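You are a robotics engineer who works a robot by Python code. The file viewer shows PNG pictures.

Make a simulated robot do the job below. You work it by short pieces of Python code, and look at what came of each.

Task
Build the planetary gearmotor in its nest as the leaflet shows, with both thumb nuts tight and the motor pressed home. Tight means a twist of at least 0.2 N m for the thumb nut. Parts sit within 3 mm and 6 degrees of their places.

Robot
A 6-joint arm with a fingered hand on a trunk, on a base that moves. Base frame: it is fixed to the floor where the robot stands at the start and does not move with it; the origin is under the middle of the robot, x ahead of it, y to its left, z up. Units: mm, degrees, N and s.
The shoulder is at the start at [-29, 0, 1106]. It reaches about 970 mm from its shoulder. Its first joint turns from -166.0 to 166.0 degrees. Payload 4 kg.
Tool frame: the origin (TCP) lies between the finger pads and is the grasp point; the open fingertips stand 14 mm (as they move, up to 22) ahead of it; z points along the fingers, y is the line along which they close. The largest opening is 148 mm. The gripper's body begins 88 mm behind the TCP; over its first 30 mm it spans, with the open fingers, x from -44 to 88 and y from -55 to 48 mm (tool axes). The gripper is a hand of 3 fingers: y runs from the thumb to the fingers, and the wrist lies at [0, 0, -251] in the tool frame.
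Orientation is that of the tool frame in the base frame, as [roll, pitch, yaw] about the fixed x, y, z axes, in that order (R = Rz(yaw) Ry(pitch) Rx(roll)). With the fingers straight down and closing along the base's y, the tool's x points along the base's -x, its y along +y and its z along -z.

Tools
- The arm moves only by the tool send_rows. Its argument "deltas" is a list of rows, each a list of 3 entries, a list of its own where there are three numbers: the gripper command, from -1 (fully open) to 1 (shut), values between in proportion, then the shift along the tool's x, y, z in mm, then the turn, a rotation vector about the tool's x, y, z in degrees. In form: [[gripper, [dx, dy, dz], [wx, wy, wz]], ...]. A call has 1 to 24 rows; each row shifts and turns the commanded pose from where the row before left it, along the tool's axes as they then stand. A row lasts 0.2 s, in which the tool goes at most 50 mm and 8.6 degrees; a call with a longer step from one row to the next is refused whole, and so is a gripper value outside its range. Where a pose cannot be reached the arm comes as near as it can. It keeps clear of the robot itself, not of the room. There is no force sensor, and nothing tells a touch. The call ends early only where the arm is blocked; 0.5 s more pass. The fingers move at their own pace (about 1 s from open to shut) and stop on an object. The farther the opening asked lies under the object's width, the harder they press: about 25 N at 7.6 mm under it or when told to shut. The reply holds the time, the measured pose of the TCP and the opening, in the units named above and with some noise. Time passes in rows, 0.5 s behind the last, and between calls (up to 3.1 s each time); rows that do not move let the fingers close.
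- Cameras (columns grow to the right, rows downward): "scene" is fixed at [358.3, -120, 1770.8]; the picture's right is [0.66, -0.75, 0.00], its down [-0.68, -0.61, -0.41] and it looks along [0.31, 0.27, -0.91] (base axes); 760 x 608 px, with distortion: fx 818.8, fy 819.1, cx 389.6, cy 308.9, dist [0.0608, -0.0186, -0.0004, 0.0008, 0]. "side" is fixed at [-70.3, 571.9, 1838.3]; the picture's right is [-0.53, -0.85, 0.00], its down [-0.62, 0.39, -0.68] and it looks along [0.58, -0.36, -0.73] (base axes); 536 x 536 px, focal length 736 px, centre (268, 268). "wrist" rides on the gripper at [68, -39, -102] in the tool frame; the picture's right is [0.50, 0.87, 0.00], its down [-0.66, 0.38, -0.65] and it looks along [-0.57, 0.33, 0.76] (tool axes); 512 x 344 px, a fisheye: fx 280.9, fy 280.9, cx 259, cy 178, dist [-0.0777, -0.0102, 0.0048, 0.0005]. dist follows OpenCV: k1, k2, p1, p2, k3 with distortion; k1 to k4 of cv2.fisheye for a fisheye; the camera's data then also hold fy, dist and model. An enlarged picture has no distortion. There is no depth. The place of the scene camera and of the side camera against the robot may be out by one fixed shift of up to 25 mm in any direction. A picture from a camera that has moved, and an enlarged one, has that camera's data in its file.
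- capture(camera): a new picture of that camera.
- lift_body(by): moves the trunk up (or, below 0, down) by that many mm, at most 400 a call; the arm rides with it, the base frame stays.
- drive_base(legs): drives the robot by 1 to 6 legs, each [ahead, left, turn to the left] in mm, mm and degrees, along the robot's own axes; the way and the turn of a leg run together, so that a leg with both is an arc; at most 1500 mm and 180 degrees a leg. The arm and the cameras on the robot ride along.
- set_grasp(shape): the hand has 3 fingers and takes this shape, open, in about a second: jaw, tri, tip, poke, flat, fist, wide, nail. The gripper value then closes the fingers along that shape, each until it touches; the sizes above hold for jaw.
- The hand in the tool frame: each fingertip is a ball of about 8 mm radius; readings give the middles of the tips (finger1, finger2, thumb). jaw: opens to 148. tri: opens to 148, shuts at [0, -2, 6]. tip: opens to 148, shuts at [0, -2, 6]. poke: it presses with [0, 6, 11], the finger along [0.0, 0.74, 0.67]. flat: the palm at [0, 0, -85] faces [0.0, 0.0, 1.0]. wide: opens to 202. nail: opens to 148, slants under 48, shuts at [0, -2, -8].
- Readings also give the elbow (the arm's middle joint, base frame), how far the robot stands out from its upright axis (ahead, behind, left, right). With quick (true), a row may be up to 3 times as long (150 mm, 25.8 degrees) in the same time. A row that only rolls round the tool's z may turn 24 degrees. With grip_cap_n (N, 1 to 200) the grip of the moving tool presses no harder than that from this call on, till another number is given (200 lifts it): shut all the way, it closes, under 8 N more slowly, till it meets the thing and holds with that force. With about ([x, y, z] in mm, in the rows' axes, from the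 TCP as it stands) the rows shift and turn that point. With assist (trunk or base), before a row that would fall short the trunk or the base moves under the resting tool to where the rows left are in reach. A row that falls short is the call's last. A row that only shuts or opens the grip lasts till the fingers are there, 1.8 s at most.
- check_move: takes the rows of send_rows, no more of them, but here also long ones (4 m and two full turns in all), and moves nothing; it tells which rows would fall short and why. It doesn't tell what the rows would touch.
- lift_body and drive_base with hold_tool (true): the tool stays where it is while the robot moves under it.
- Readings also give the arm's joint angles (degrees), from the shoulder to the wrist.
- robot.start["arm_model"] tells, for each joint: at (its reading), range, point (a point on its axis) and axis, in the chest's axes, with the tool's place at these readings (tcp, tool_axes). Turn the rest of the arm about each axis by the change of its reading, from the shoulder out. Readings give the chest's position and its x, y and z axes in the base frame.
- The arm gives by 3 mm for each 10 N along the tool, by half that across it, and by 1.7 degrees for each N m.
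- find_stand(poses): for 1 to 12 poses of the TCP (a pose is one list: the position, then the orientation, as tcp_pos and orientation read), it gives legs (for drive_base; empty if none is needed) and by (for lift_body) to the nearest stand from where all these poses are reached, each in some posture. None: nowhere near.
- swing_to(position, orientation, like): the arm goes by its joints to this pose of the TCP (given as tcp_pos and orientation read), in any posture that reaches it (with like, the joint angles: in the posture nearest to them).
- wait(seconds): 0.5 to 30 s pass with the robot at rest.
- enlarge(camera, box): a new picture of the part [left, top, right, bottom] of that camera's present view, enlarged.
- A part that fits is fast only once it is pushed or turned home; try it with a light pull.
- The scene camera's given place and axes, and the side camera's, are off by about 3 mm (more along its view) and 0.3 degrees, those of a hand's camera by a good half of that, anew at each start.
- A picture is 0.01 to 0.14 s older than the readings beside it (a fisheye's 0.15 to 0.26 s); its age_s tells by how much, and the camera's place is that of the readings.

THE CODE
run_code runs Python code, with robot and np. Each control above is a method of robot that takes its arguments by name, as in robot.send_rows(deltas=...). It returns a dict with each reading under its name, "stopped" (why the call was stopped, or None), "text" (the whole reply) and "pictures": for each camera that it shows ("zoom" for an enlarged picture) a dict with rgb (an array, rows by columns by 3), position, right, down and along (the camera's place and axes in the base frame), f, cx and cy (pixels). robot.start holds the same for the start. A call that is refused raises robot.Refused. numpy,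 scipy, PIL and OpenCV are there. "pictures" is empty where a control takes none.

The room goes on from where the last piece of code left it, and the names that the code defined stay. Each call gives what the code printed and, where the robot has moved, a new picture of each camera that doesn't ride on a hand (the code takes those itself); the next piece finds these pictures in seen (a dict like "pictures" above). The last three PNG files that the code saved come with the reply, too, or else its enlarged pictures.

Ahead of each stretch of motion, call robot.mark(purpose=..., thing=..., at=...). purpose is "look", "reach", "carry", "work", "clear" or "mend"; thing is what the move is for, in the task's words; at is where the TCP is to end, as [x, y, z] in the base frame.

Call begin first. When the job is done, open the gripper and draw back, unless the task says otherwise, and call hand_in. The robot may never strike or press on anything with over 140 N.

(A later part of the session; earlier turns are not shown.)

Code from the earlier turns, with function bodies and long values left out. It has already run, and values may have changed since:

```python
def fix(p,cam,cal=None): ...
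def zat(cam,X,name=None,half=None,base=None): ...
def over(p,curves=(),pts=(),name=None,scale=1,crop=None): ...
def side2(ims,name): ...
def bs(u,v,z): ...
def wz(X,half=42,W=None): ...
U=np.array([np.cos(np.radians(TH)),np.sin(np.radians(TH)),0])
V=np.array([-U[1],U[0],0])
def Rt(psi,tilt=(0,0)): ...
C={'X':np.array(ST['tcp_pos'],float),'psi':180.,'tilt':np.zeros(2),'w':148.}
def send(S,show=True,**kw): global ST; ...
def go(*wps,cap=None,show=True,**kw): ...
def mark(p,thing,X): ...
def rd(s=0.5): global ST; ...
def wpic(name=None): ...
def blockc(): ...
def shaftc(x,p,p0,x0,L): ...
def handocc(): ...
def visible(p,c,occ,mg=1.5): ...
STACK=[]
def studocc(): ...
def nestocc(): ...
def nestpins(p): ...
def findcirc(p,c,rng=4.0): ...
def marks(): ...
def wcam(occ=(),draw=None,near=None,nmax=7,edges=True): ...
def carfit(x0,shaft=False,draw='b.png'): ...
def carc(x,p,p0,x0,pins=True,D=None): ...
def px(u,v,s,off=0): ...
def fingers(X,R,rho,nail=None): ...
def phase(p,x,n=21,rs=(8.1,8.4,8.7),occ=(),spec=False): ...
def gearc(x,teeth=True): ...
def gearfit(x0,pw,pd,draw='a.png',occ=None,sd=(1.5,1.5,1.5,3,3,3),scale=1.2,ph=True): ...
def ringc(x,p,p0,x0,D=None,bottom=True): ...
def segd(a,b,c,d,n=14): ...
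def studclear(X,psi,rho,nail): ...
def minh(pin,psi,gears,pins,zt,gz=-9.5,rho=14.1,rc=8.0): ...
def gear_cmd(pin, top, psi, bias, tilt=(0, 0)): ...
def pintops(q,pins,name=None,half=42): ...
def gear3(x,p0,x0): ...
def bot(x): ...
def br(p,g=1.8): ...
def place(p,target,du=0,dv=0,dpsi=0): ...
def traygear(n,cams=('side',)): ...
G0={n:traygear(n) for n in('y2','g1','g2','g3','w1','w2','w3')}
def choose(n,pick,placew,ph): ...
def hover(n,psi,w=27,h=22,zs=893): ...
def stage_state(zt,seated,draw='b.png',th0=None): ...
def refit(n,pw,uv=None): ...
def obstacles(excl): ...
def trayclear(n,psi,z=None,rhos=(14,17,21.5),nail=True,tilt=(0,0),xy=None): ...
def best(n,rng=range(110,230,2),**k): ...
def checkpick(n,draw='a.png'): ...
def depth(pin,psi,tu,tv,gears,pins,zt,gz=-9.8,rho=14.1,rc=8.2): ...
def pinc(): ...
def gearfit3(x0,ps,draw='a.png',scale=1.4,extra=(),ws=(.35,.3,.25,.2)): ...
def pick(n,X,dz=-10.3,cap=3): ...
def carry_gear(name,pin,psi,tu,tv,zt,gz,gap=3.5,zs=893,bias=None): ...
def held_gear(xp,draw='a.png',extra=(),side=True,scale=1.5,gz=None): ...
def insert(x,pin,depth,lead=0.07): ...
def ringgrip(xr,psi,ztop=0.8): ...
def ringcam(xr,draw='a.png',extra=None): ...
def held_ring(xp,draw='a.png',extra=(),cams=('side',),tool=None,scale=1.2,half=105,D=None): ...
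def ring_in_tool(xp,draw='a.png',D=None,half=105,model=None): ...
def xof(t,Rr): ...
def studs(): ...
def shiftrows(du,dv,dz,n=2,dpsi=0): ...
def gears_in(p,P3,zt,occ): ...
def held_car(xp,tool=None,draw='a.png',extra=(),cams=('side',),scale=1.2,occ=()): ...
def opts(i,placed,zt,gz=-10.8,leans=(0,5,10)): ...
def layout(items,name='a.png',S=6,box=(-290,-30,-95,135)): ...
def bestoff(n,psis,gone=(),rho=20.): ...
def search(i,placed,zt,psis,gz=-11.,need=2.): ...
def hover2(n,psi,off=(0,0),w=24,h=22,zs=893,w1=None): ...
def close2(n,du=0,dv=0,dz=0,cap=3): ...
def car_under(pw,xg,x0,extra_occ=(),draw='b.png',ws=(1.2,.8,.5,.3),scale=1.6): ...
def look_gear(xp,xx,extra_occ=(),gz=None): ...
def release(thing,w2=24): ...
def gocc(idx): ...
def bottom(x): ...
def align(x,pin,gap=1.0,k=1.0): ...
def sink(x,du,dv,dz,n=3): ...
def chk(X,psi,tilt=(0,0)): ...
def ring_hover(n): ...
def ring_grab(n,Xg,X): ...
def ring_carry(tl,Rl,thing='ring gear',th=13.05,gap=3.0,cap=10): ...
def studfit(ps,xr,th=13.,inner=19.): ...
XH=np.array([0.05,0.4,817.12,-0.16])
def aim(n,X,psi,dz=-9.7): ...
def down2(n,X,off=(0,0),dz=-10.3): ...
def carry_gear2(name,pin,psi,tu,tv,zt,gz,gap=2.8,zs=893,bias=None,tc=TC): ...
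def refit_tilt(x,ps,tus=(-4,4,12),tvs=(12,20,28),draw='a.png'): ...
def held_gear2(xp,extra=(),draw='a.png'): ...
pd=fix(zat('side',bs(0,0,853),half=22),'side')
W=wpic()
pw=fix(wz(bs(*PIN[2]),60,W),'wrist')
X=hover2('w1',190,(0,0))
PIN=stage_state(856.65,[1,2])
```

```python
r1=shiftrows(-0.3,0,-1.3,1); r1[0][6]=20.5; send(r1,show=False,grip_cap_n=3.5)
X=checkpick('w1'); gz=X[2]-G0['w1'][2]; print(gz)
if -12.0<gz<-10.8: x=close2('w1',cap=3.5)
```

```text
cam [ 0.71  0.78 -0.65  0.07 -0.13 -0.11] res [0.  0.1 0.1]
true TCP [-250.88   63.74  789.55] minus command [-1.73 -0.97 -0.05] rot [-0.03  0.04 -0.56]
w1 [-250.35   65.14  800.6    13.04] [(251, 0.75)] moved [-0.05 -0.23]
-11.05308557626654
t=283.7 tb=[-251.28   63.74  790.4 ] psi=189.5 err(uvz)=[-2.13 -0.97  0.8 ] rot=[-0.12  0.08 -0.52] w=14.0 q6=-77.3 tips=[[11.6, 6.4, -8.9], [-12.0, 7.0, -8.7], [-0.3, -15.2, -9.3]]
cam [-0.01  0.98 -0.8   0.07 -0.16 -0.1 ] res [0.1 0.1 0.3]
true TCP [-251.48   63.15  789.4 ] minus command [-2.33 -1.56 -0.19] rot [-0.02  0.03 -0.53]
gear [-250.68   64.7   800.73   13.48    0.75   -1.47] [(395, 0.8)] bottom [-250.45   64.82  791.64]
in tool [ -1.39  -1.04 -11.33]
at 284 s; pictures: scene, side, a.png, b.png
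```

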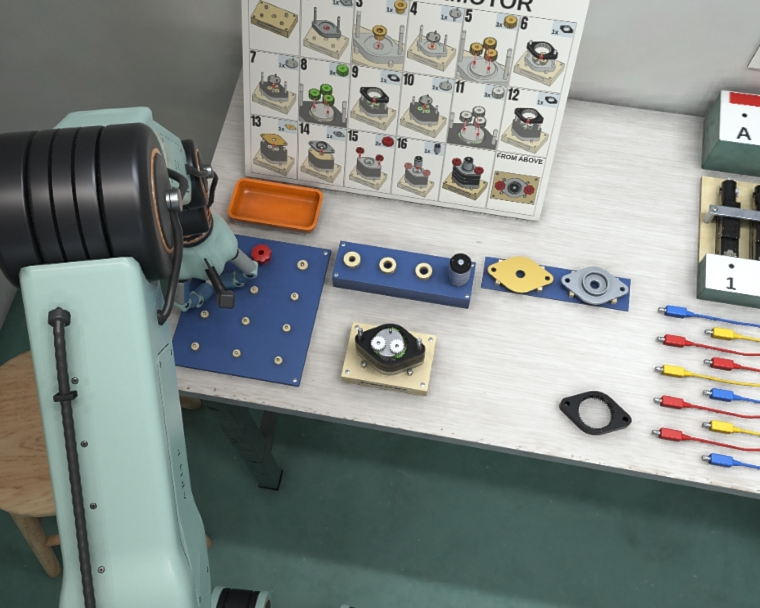

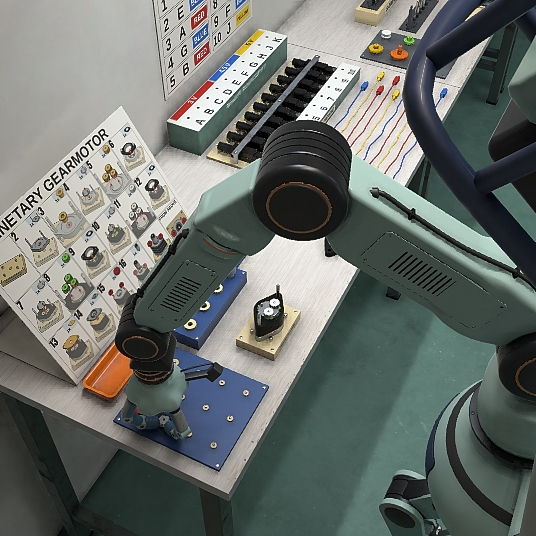

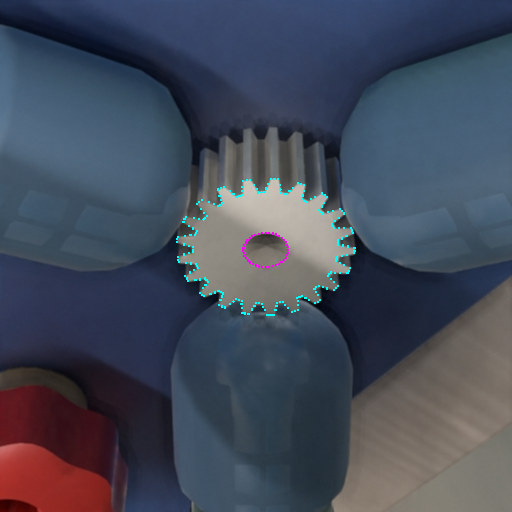

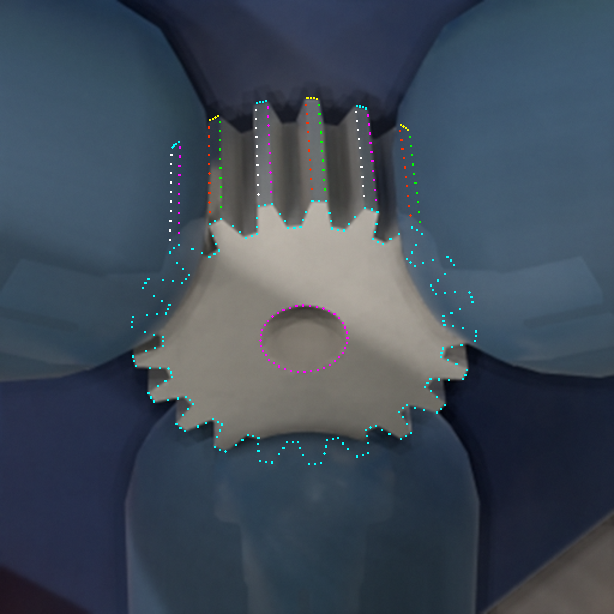

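```python
x,ps=carry_gear2('white planet gear',PIN[0],210,-9,0.5,856.65,-11.8,gap=3.0,bias=-0.2*U-2.5*V+[0,0,-1.2],tc=(-1.3,-1.2)); print(PIN[0])
```

```text
t=287.9 tb=[ -1.85  15.33 857.1 ] psi=209.2 err(uvz)=[-0.63  0.9  -1.36] rot=[-0.11 -0.14 -0.44] w=13.9 q6=-130.3 tips=[[13.2, 6.7, -8.3], [-12.0, 7.0, -8.7], [0.3, -13.3, -8.6]]
cam [-0.35 -0.46 -0.8  -0.08  0.12 -0.15] res [0.5 0.4 0.2]
true TCP [ -0.47  13.37 856.2 ] minus command [ 0.74 -1.05 -2.26] rot [-0.29 -0.24 -0.57]
gear [ -0.28  17.07 867.98  -0.53  -8.69  -0.35] [(371, 0.74), (395, 0.68)] bottom [ -0.23  15.7  858.98]
in tool [ -1.48  -0.96 -12.22]
[ -1.    14.05 856.65]
at 288 s; pictures: scene, side, a.png
```

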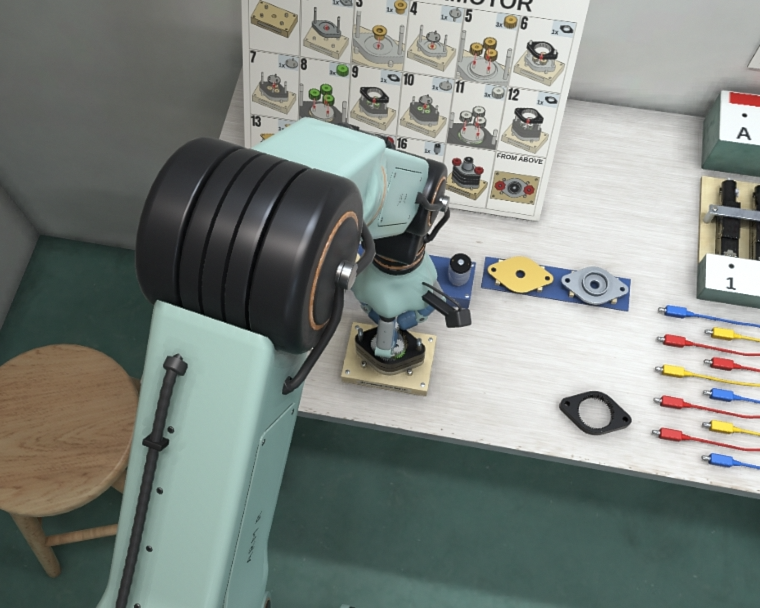

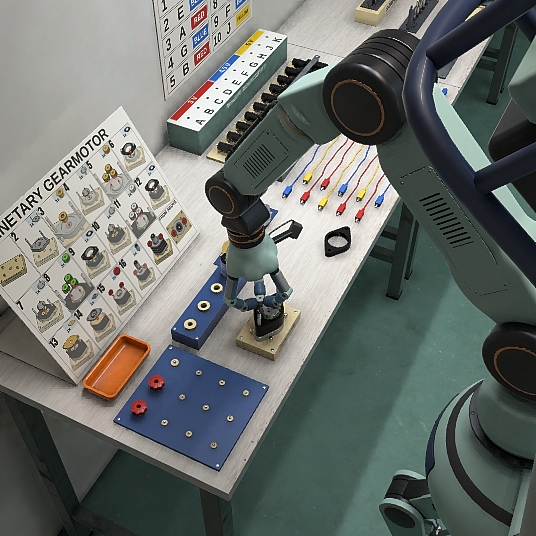

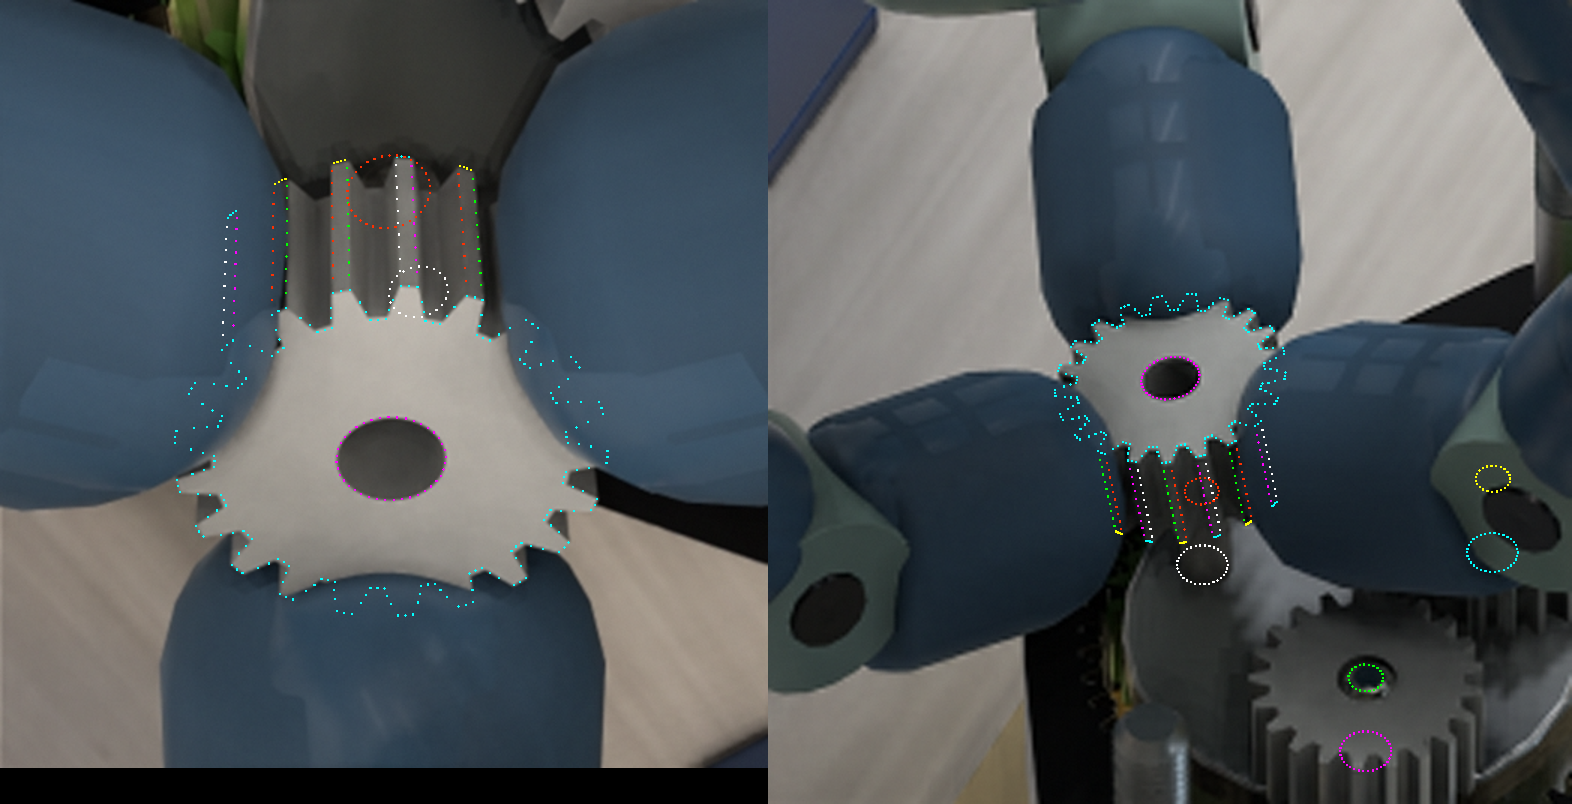

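```python
pin=np.r_[-1.05,14.0,856.65]
x=align(x,pin,1.1,0.6)
```

```text
t=289.3 tb=[ -1.36  13.63 856.1 ] psi=209.2 err(uvz)=[ 0.35  0.3  -1.12] rot=[-0.11 -0.14 -0.44] w=13.2 q6=-130.2 tips=[[12.9, 6.0, -8.7], [-13.0, 6.2, -9.1], [-0.3, -15.0, -8.2]]
cam [-1.14 -0.6  -0.94 -0.04  0.16 -0.23] res [0.2 0.2]
true TCP [ -1.62  12.15 855.74] minus command [ 0.08 -1.17 -1.48] rot [-0.36 -0.15 -0.6 ]
gear [ -1.08  15.93 867.22  16.98 -10.29   2.8 ] [(371, 0.7), (395, 0.64)] bottom [ -1.52  14.3  858.28]
in tool [ -1.4   -1.31 -11.94]
off pin [-0.47  0.44  1.63]
at 289 s; pictures: scene, side, a.png
```

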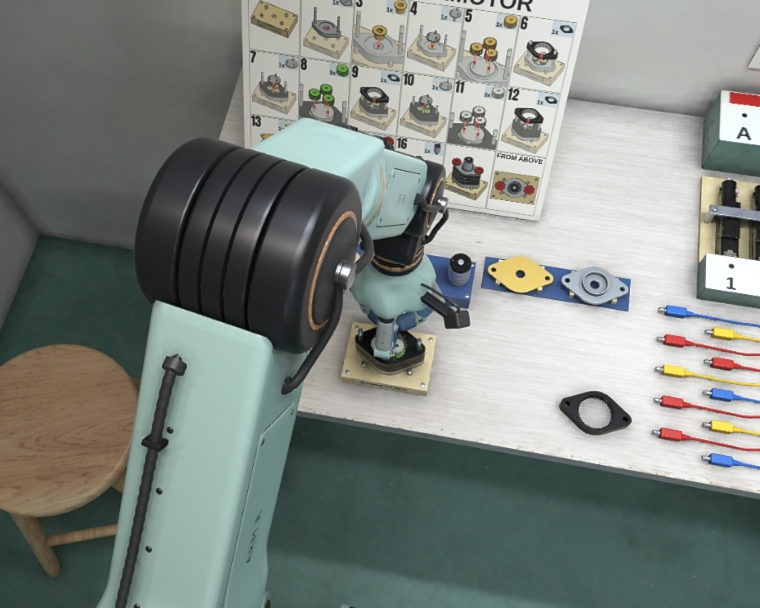

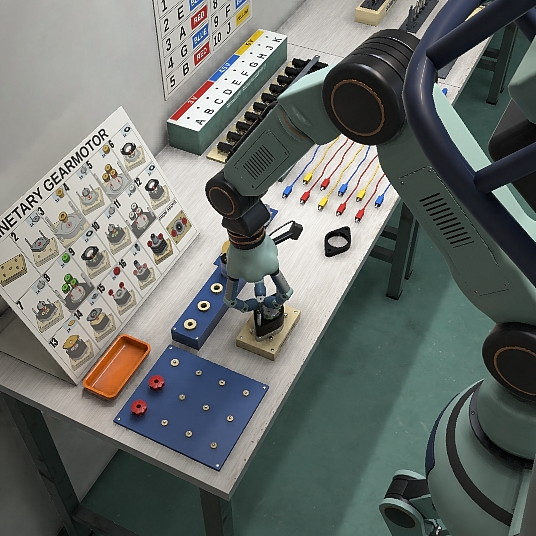

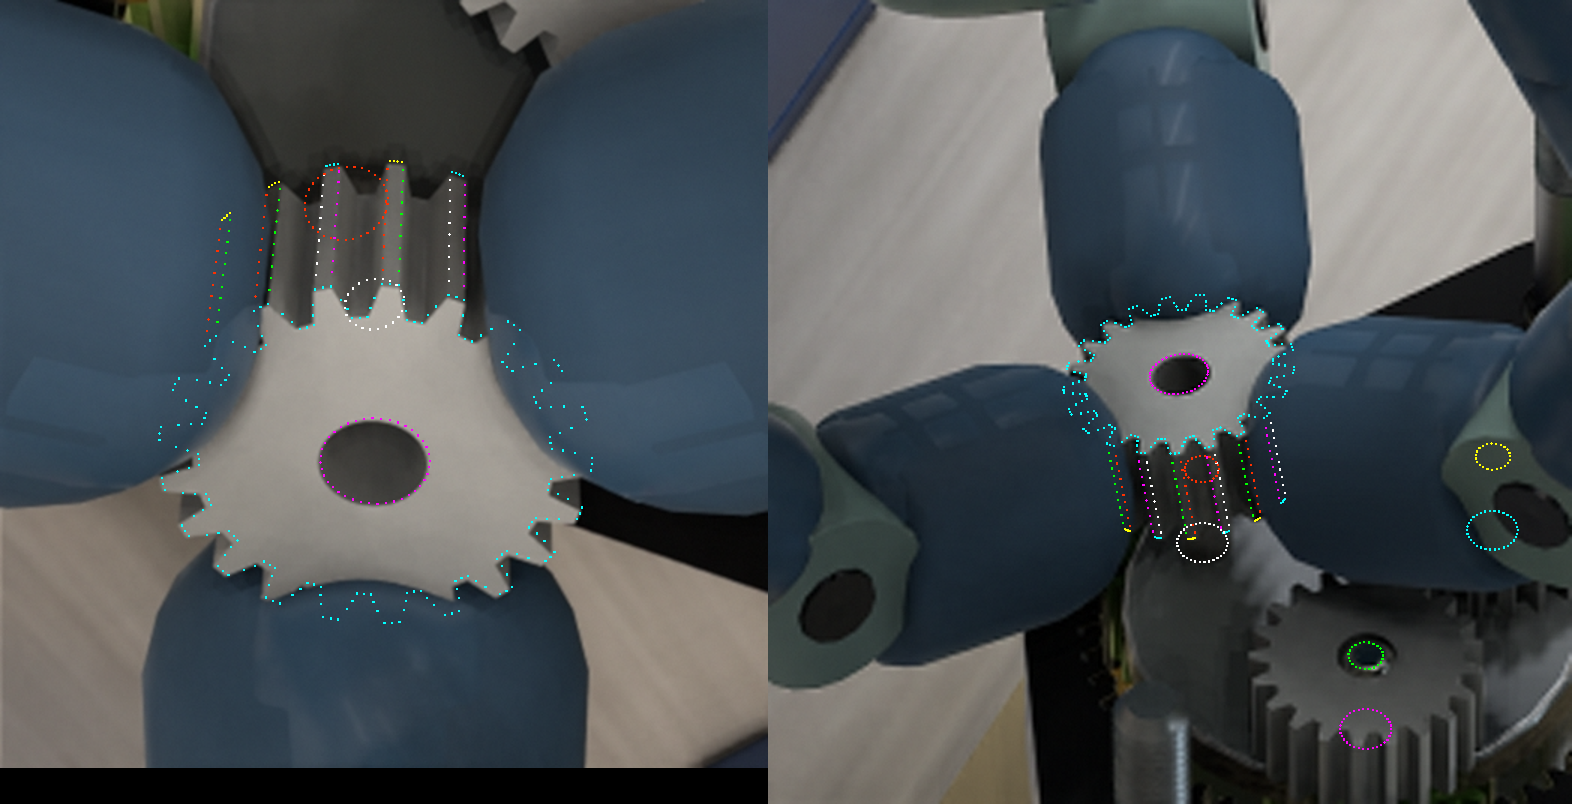

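```python
x=sink(x,0.3,-0.15,4.0)
```

```text
t=290.9 tb=[ -1.57  12.7  853.2 ] psi=209.2 err(uvz)=[-0.16 -0.47 -0.02] rot=[-0.11 -0.14 -0.44] w=13.2 q6=-130.3 tips=[[12.9, 6.0, -8.7], [-13.0, 6.2, -9.1], [-0.3, -15.0, -8.2]]
cam [-0.59 -0.09 -1.13 -0.01  0.14 -0.2 ] res [0.2 0.2]
true TCP [ -1.52  11.32 852.62] minus command [-0.12 -1.85 -0.6 ] rot [-0.29 -0.19 -0.56]
gear [ -0.93  15.12 864.12  -0.17  -9.88   2.96] [(395, 0.77), (395, 0.68)] bottom [ -1.39  13.56 855.16]
in tool [ -1.4   -1.38 -11.96]
at 291 s; pictures: scene, side, a.png
```

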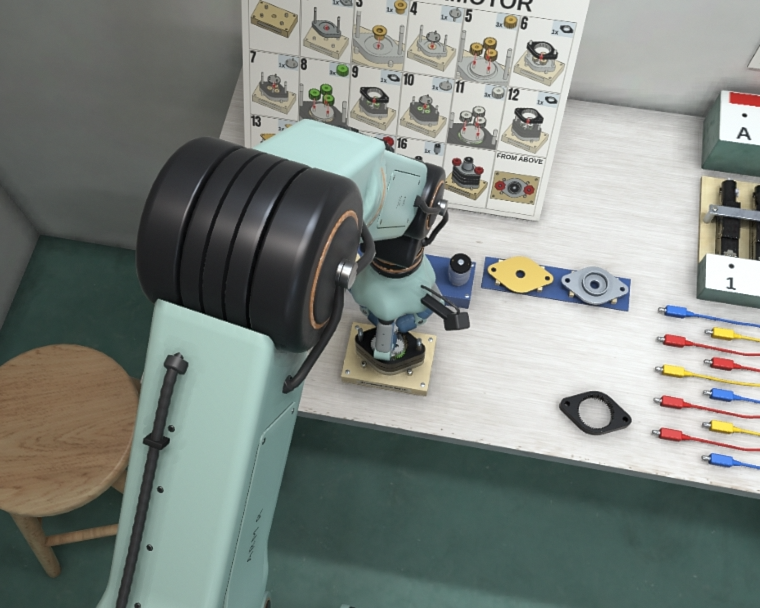

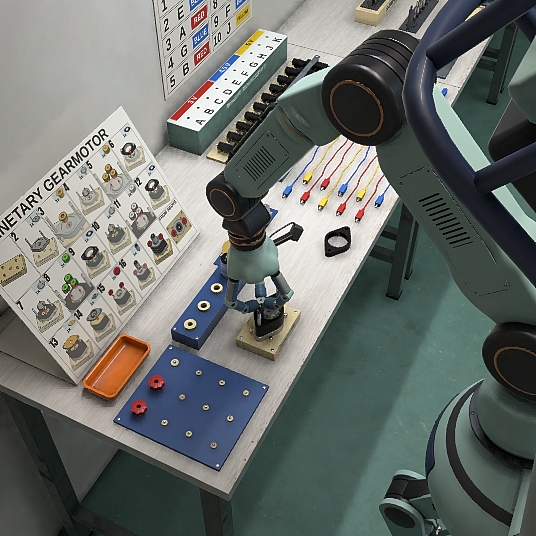

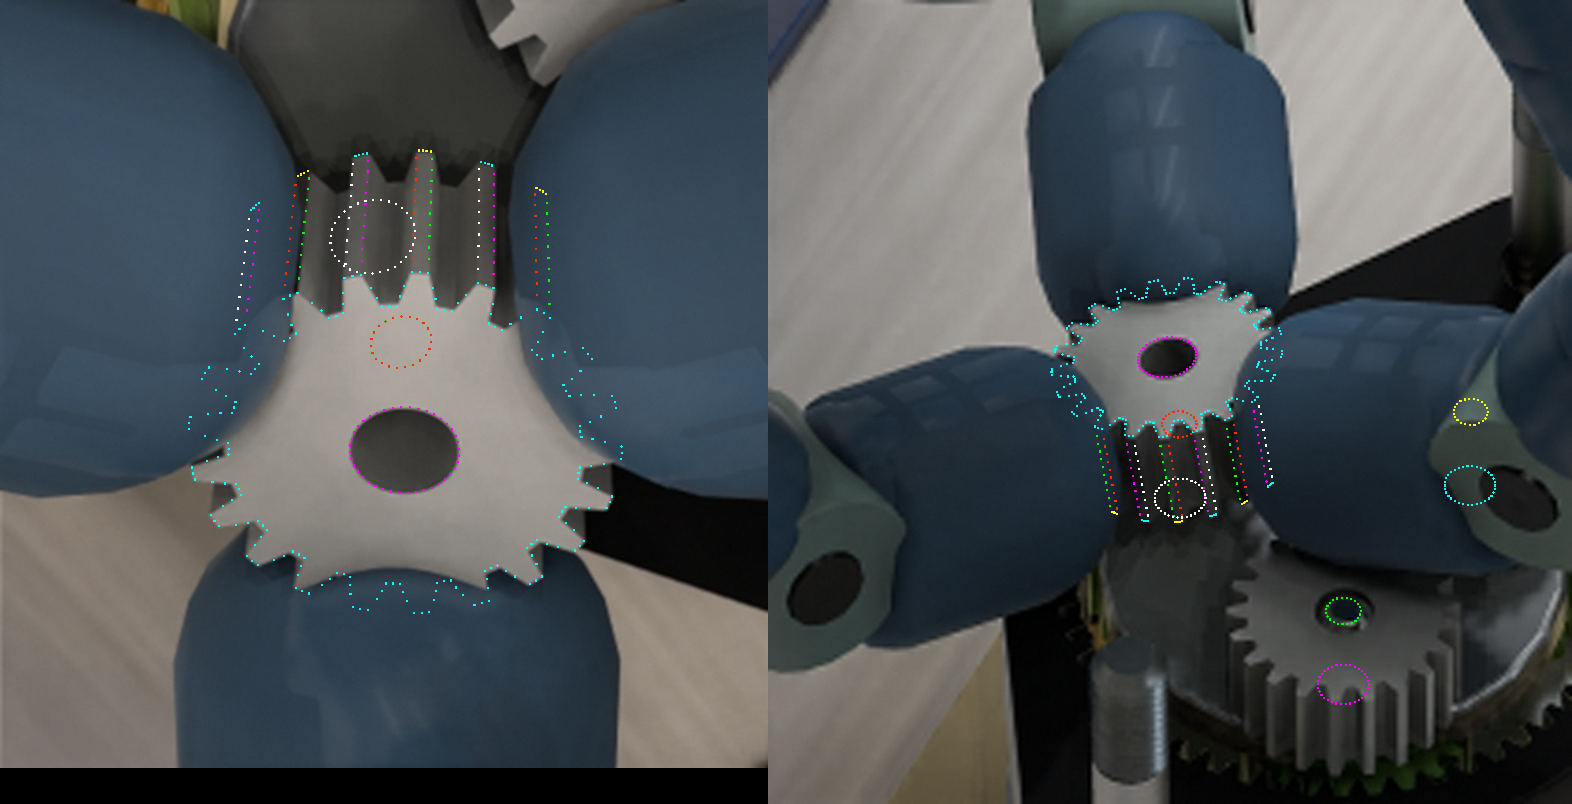

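```python
send(shiftrows(1.3,0.1,-1.0,2),show=False)
release('white planet gear',26)
pd=fix(zat('side',bs(0,0,853),half=22),'side'); W=wpic(); pw=fix(wz(bs(*PIN[0]),60,W),'wrist'); side2([over(p,pinc()[:3],scale=1.2) for p in(pw,pd)],'a.png')
```

```text
at 293 s; pictures: scene, side, a.png
```

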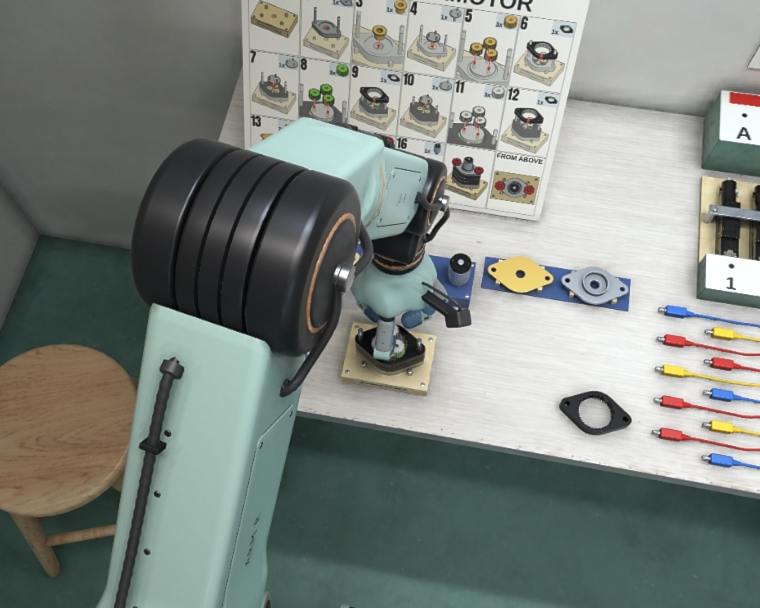

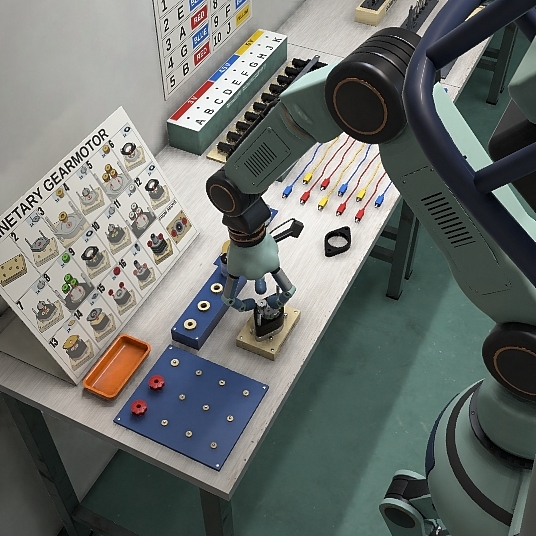

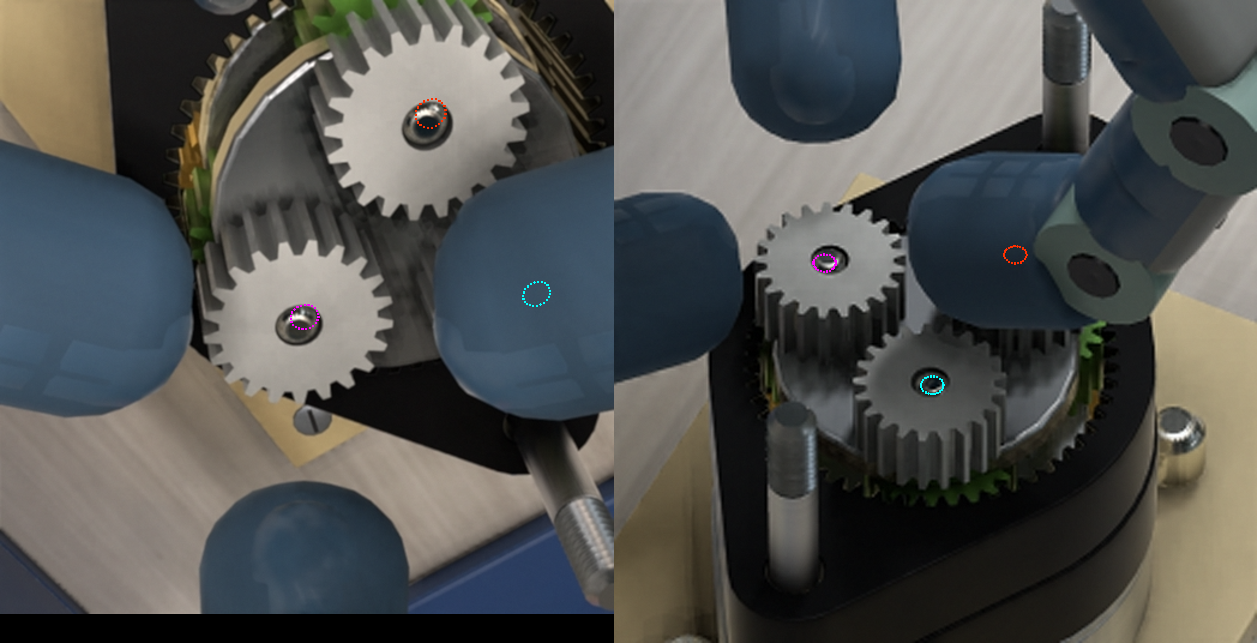

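```python
top=bs(14,10,904)
mark('clear','white planet gear',top)
go({'X':C['X']+[0,0,22]+1*V,'v':22,'r':10,'tilt':C['tilt']*0.5},{'X':top,'tilt':(0,0),'psi':208,'v':22},show=False)
ST=robot.set_grasp(shape='tip'); C['w']=148
Xg,X=ring_hover('r3')
pd=fix(zat('side',bs(0,0,853),half=24),'side'); xs,t0=gears_in(pd,PIN+[.5,0,0],856.6,studocc())
```

```text
t=298.2 tb=[265.26 -19.94 818.7 ] psi=204.4 err(uvz)=[ 0.07 -1.4  -0.35] rot=[0.09 0.04 0.21] w=74.1 q6=-162.7 tips=[[39.7, 22.7, 5.1], [-38.1, 22.2, 6.3], [0.4, -46.0, 5.6]]
side [265.04 -23.35 794.35  -5.82  -0.    -0.  ] [(240, 0.85)]
cam [-0.86 -0.1  -0.98 -0.04 -0.11 -0.05] [(262, 0.72)]
true TCP [266.22 -21.61 817.93] minus command [ 1.03 -3.07 -1.12] rot [ 0.28 -0.18  0.1 ]
[ -0.22  13.79 856.65  12.58] [(251, 0.73)]
[-11.81  -5.47 856.65  12.04] [(251, 0.76)]
[ 10.79  -6.   856.65   7.18] [(251, 0.75)]
centre [-0.41  0.77] theta 88.89491896170978 mesh phase 14.182270203027489
at 298 s; pictures: scene, side, b.png, a.png
```

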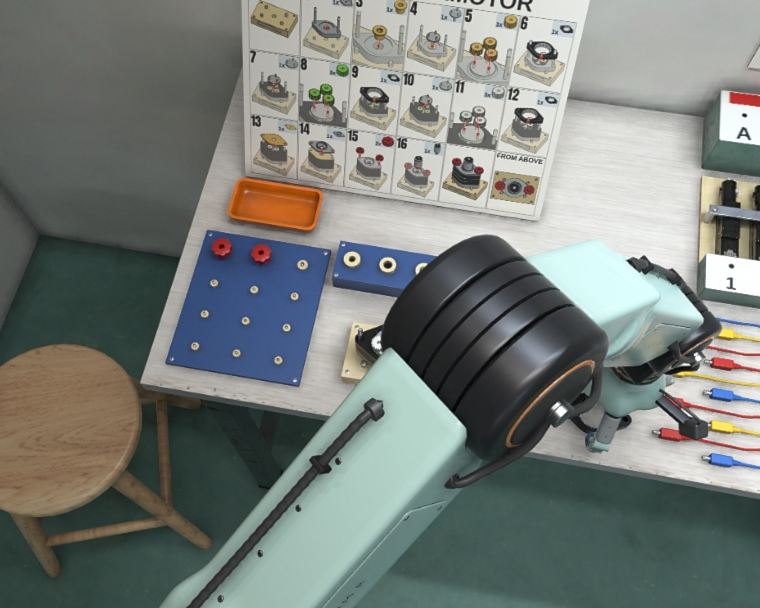

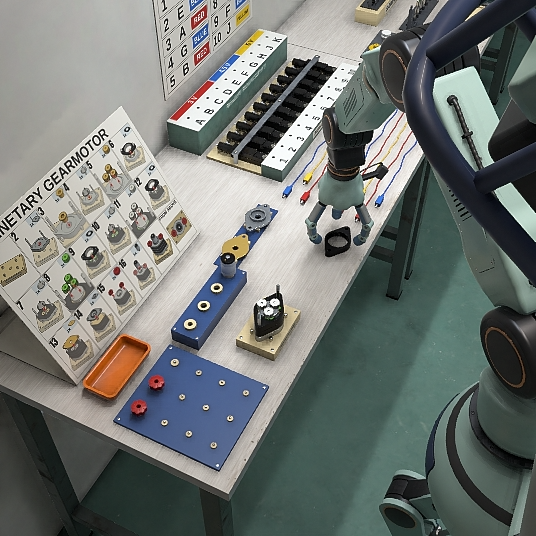

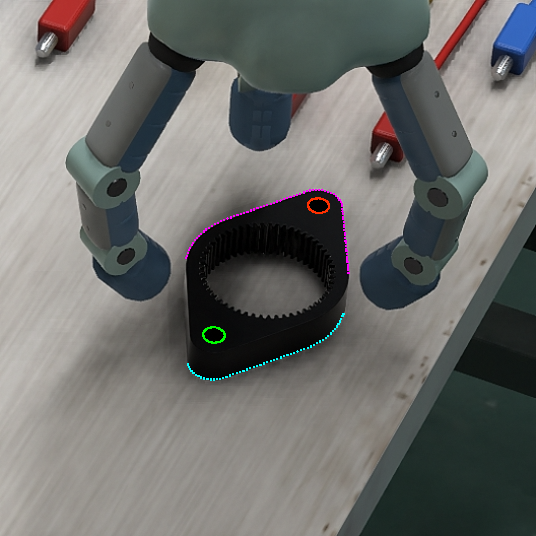

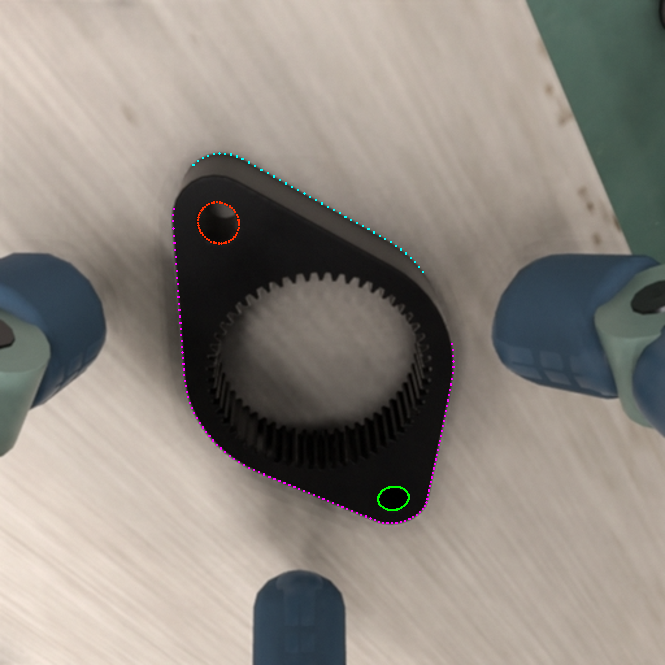

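```python
PIN=np.c_[xs[:,:2],[856.65]*3]
tl,Rl=ring_grab('r3',Xg,X); Rn=Rt(C['psi']); print(xof(C['X']+Rn@tl,Rn@Rl))
GP=[fix(zat(c,bs(151.5,150.7,792),half=h),c) for c,h in(('scene',48),('side',36))]
CP=[fix(zat(c,bs(249.5,150.4,796),half=h),c) for c,h in(('scene',48),('side',36))]
side2([over(p,[],scale=1.3) for p in GP],'b.png'); side2([over(p,[],scale=1.3) for p in CP],'c.png')
```

```text
t=301.1 tb=[264.34 -19.15 794.7 ] psi=204.4 err(uvz)=[-0.29 -0.24 -0.65] rot=[0.09 0.04 0.21] w=53.5 q6=-162.9 tips=[[30.7, 18.2, 6.4], [-28.8, 17.1, 6.2], [-0.2, -34.0, 6.1]]
wrist-only [263.45 -20.7  796.5   -6.08  -0.56   0.42] [(246, 0.74)] in tool [1.34 0.32 0.62]
[264.89 -20.26 794.74  -6.25  -0.69   0.4 ]
at 301 s; pictures: scene, side, a.png, b.png, c.png
```

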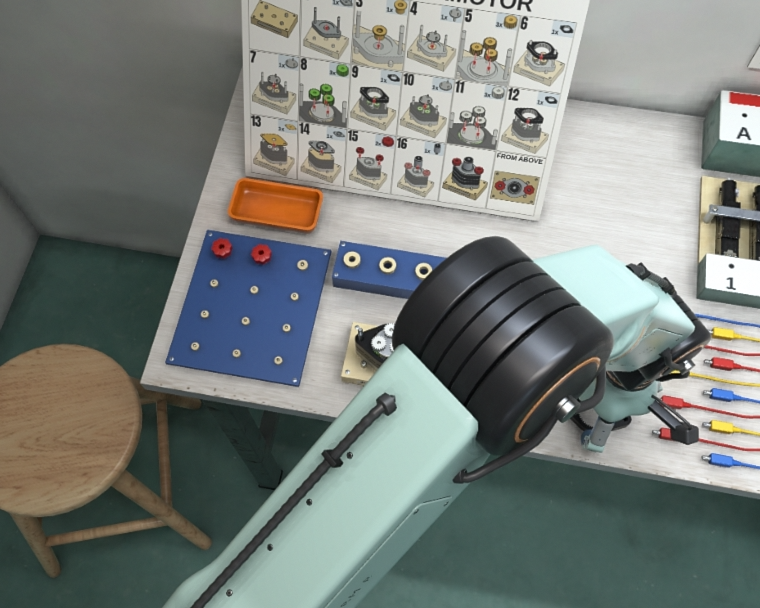

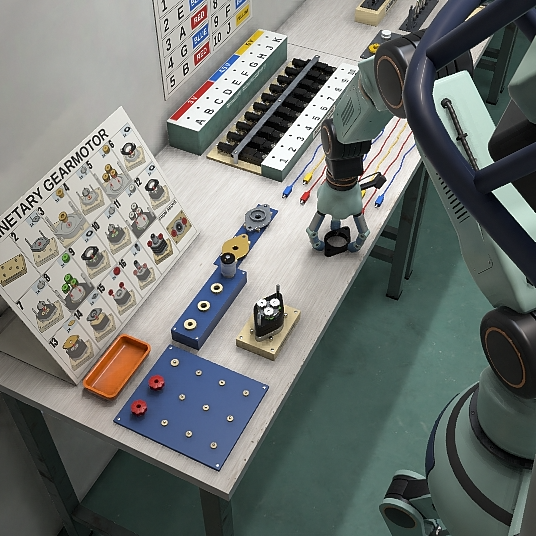

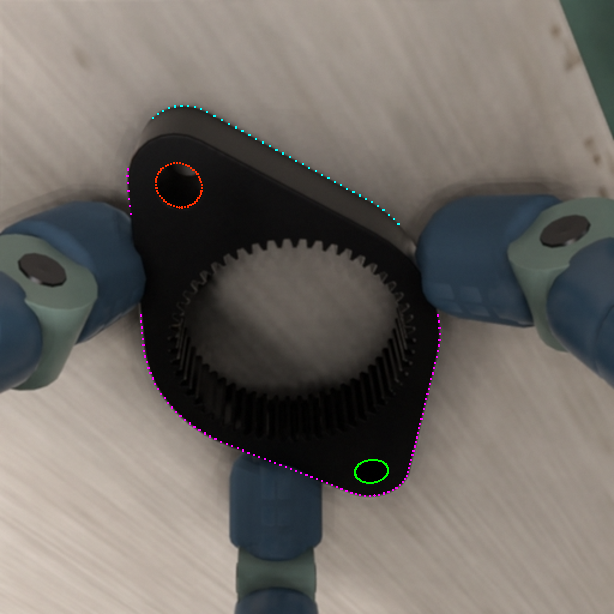

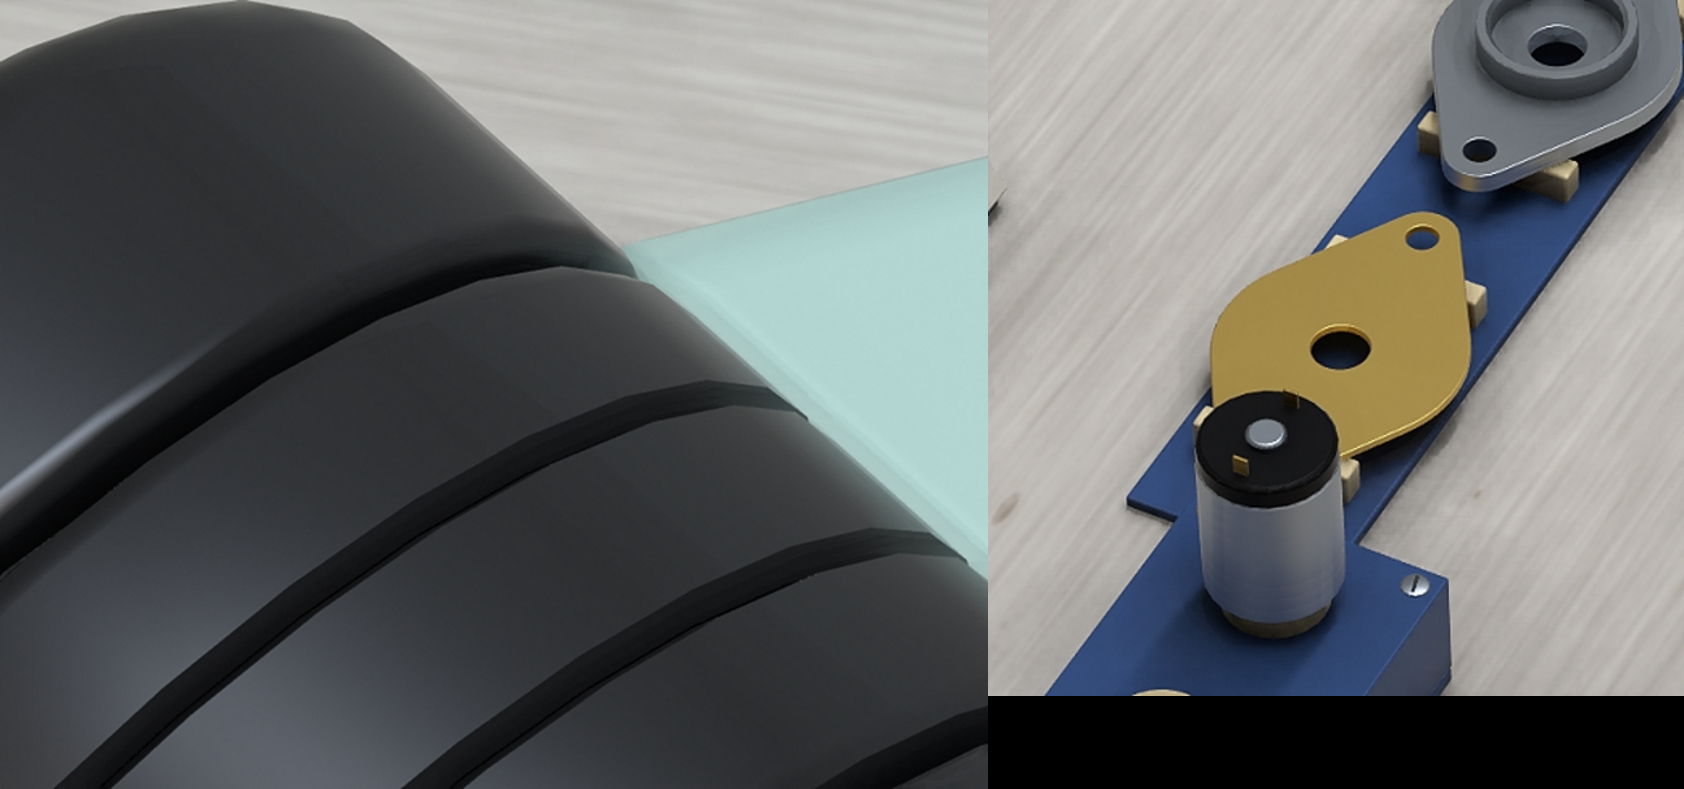

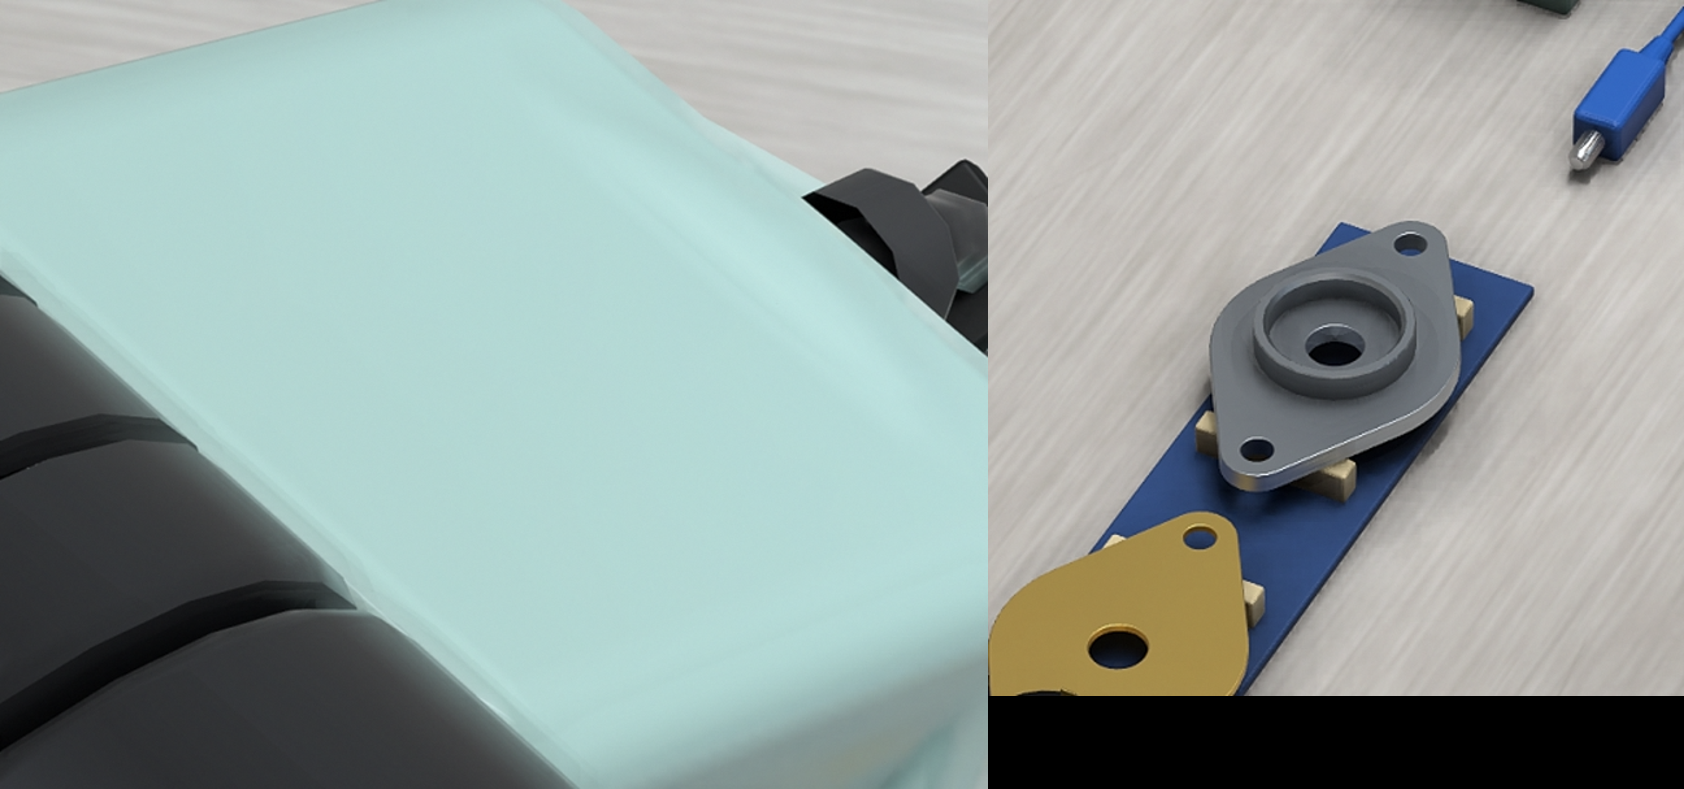

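```python
tl=tl+[.3,.6,-.5]
def ring_carry(tl,Rl,thing='ring gear',th=13.05,gap=3.0,cap=10,bias=0.3*U-1.9*V+np.array([0,0,-0.7])):
    Rn=Rt(C['psi']); psi=C['psi']+XH[3]-xof(C['X'],Rn@Rl)[3]-0.1; Rn=Rt(psi)
    tg=bs(XH[0],XH[1],873+gap+th)-Rn@tl-bias
    mark('carry',thing,tg-[0,0,32])
    go({'dz':8,'v':8,'r':3},{'z':902,'v':32,'r':50},{'X':np.r_[tg[:2],902],'psi':psi,'v':38,'r':8},{'X':tg,'v':7},show=False,cap=cap); rd(0.6)
ring_carry(tl,Rl)
STACK[:]=[('dia',XH,843.2,0.5),('dia',XH,830.2,6.),('disc',bs(0,0,856.5),22.,1)]
xr,tl,ps=held_ring(np.r_[XH[:2],889,0],tool=tl,extra=studs(),cams=('side','scene'),scale=1.0)
GP[0]=fix(zat('scene',bs(151.5,150.7,792),half=48),'scene'); CP[0]=fix(zat('scene',bs(249.5,150.4,796),half=48),'scene')
side2([over(p,[],scale=1.2) for p in(GP[0],CP[0])],'b.png')
```

```text
t=304.8 tb=[ -2.37   2.9  888.2 ] psi=210.2 err(uvz)=[-2.08 -1.29 -1.67] rot=[-0.14  0.04  0.02] w=53.3 q6=-134.0 tips=[[30.7, 18.2, 6.4], [-29.1, 17.2, 5.3], [-0.2, -34.0, 6.1]]
cam [-0.05 -0.85 -1.71  0.09  0.14 -0.04] res [ 0.4  0.3  1.   0.7 10.9]
true TCP [ -1.26   2.08 887.56] minus command [-0.97 -2.11 -2.31] rot [-0.33 -0.01 -0.11]
ring [ -0.25   0.3  887.54   0.54  -0.77   0.49] [(243, 0.66), (187, 0.81), (118, 0.87)] in tool [2.04 0.02 0.03]
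at 305 s; pictures: scene, side, a.png, b.png
```

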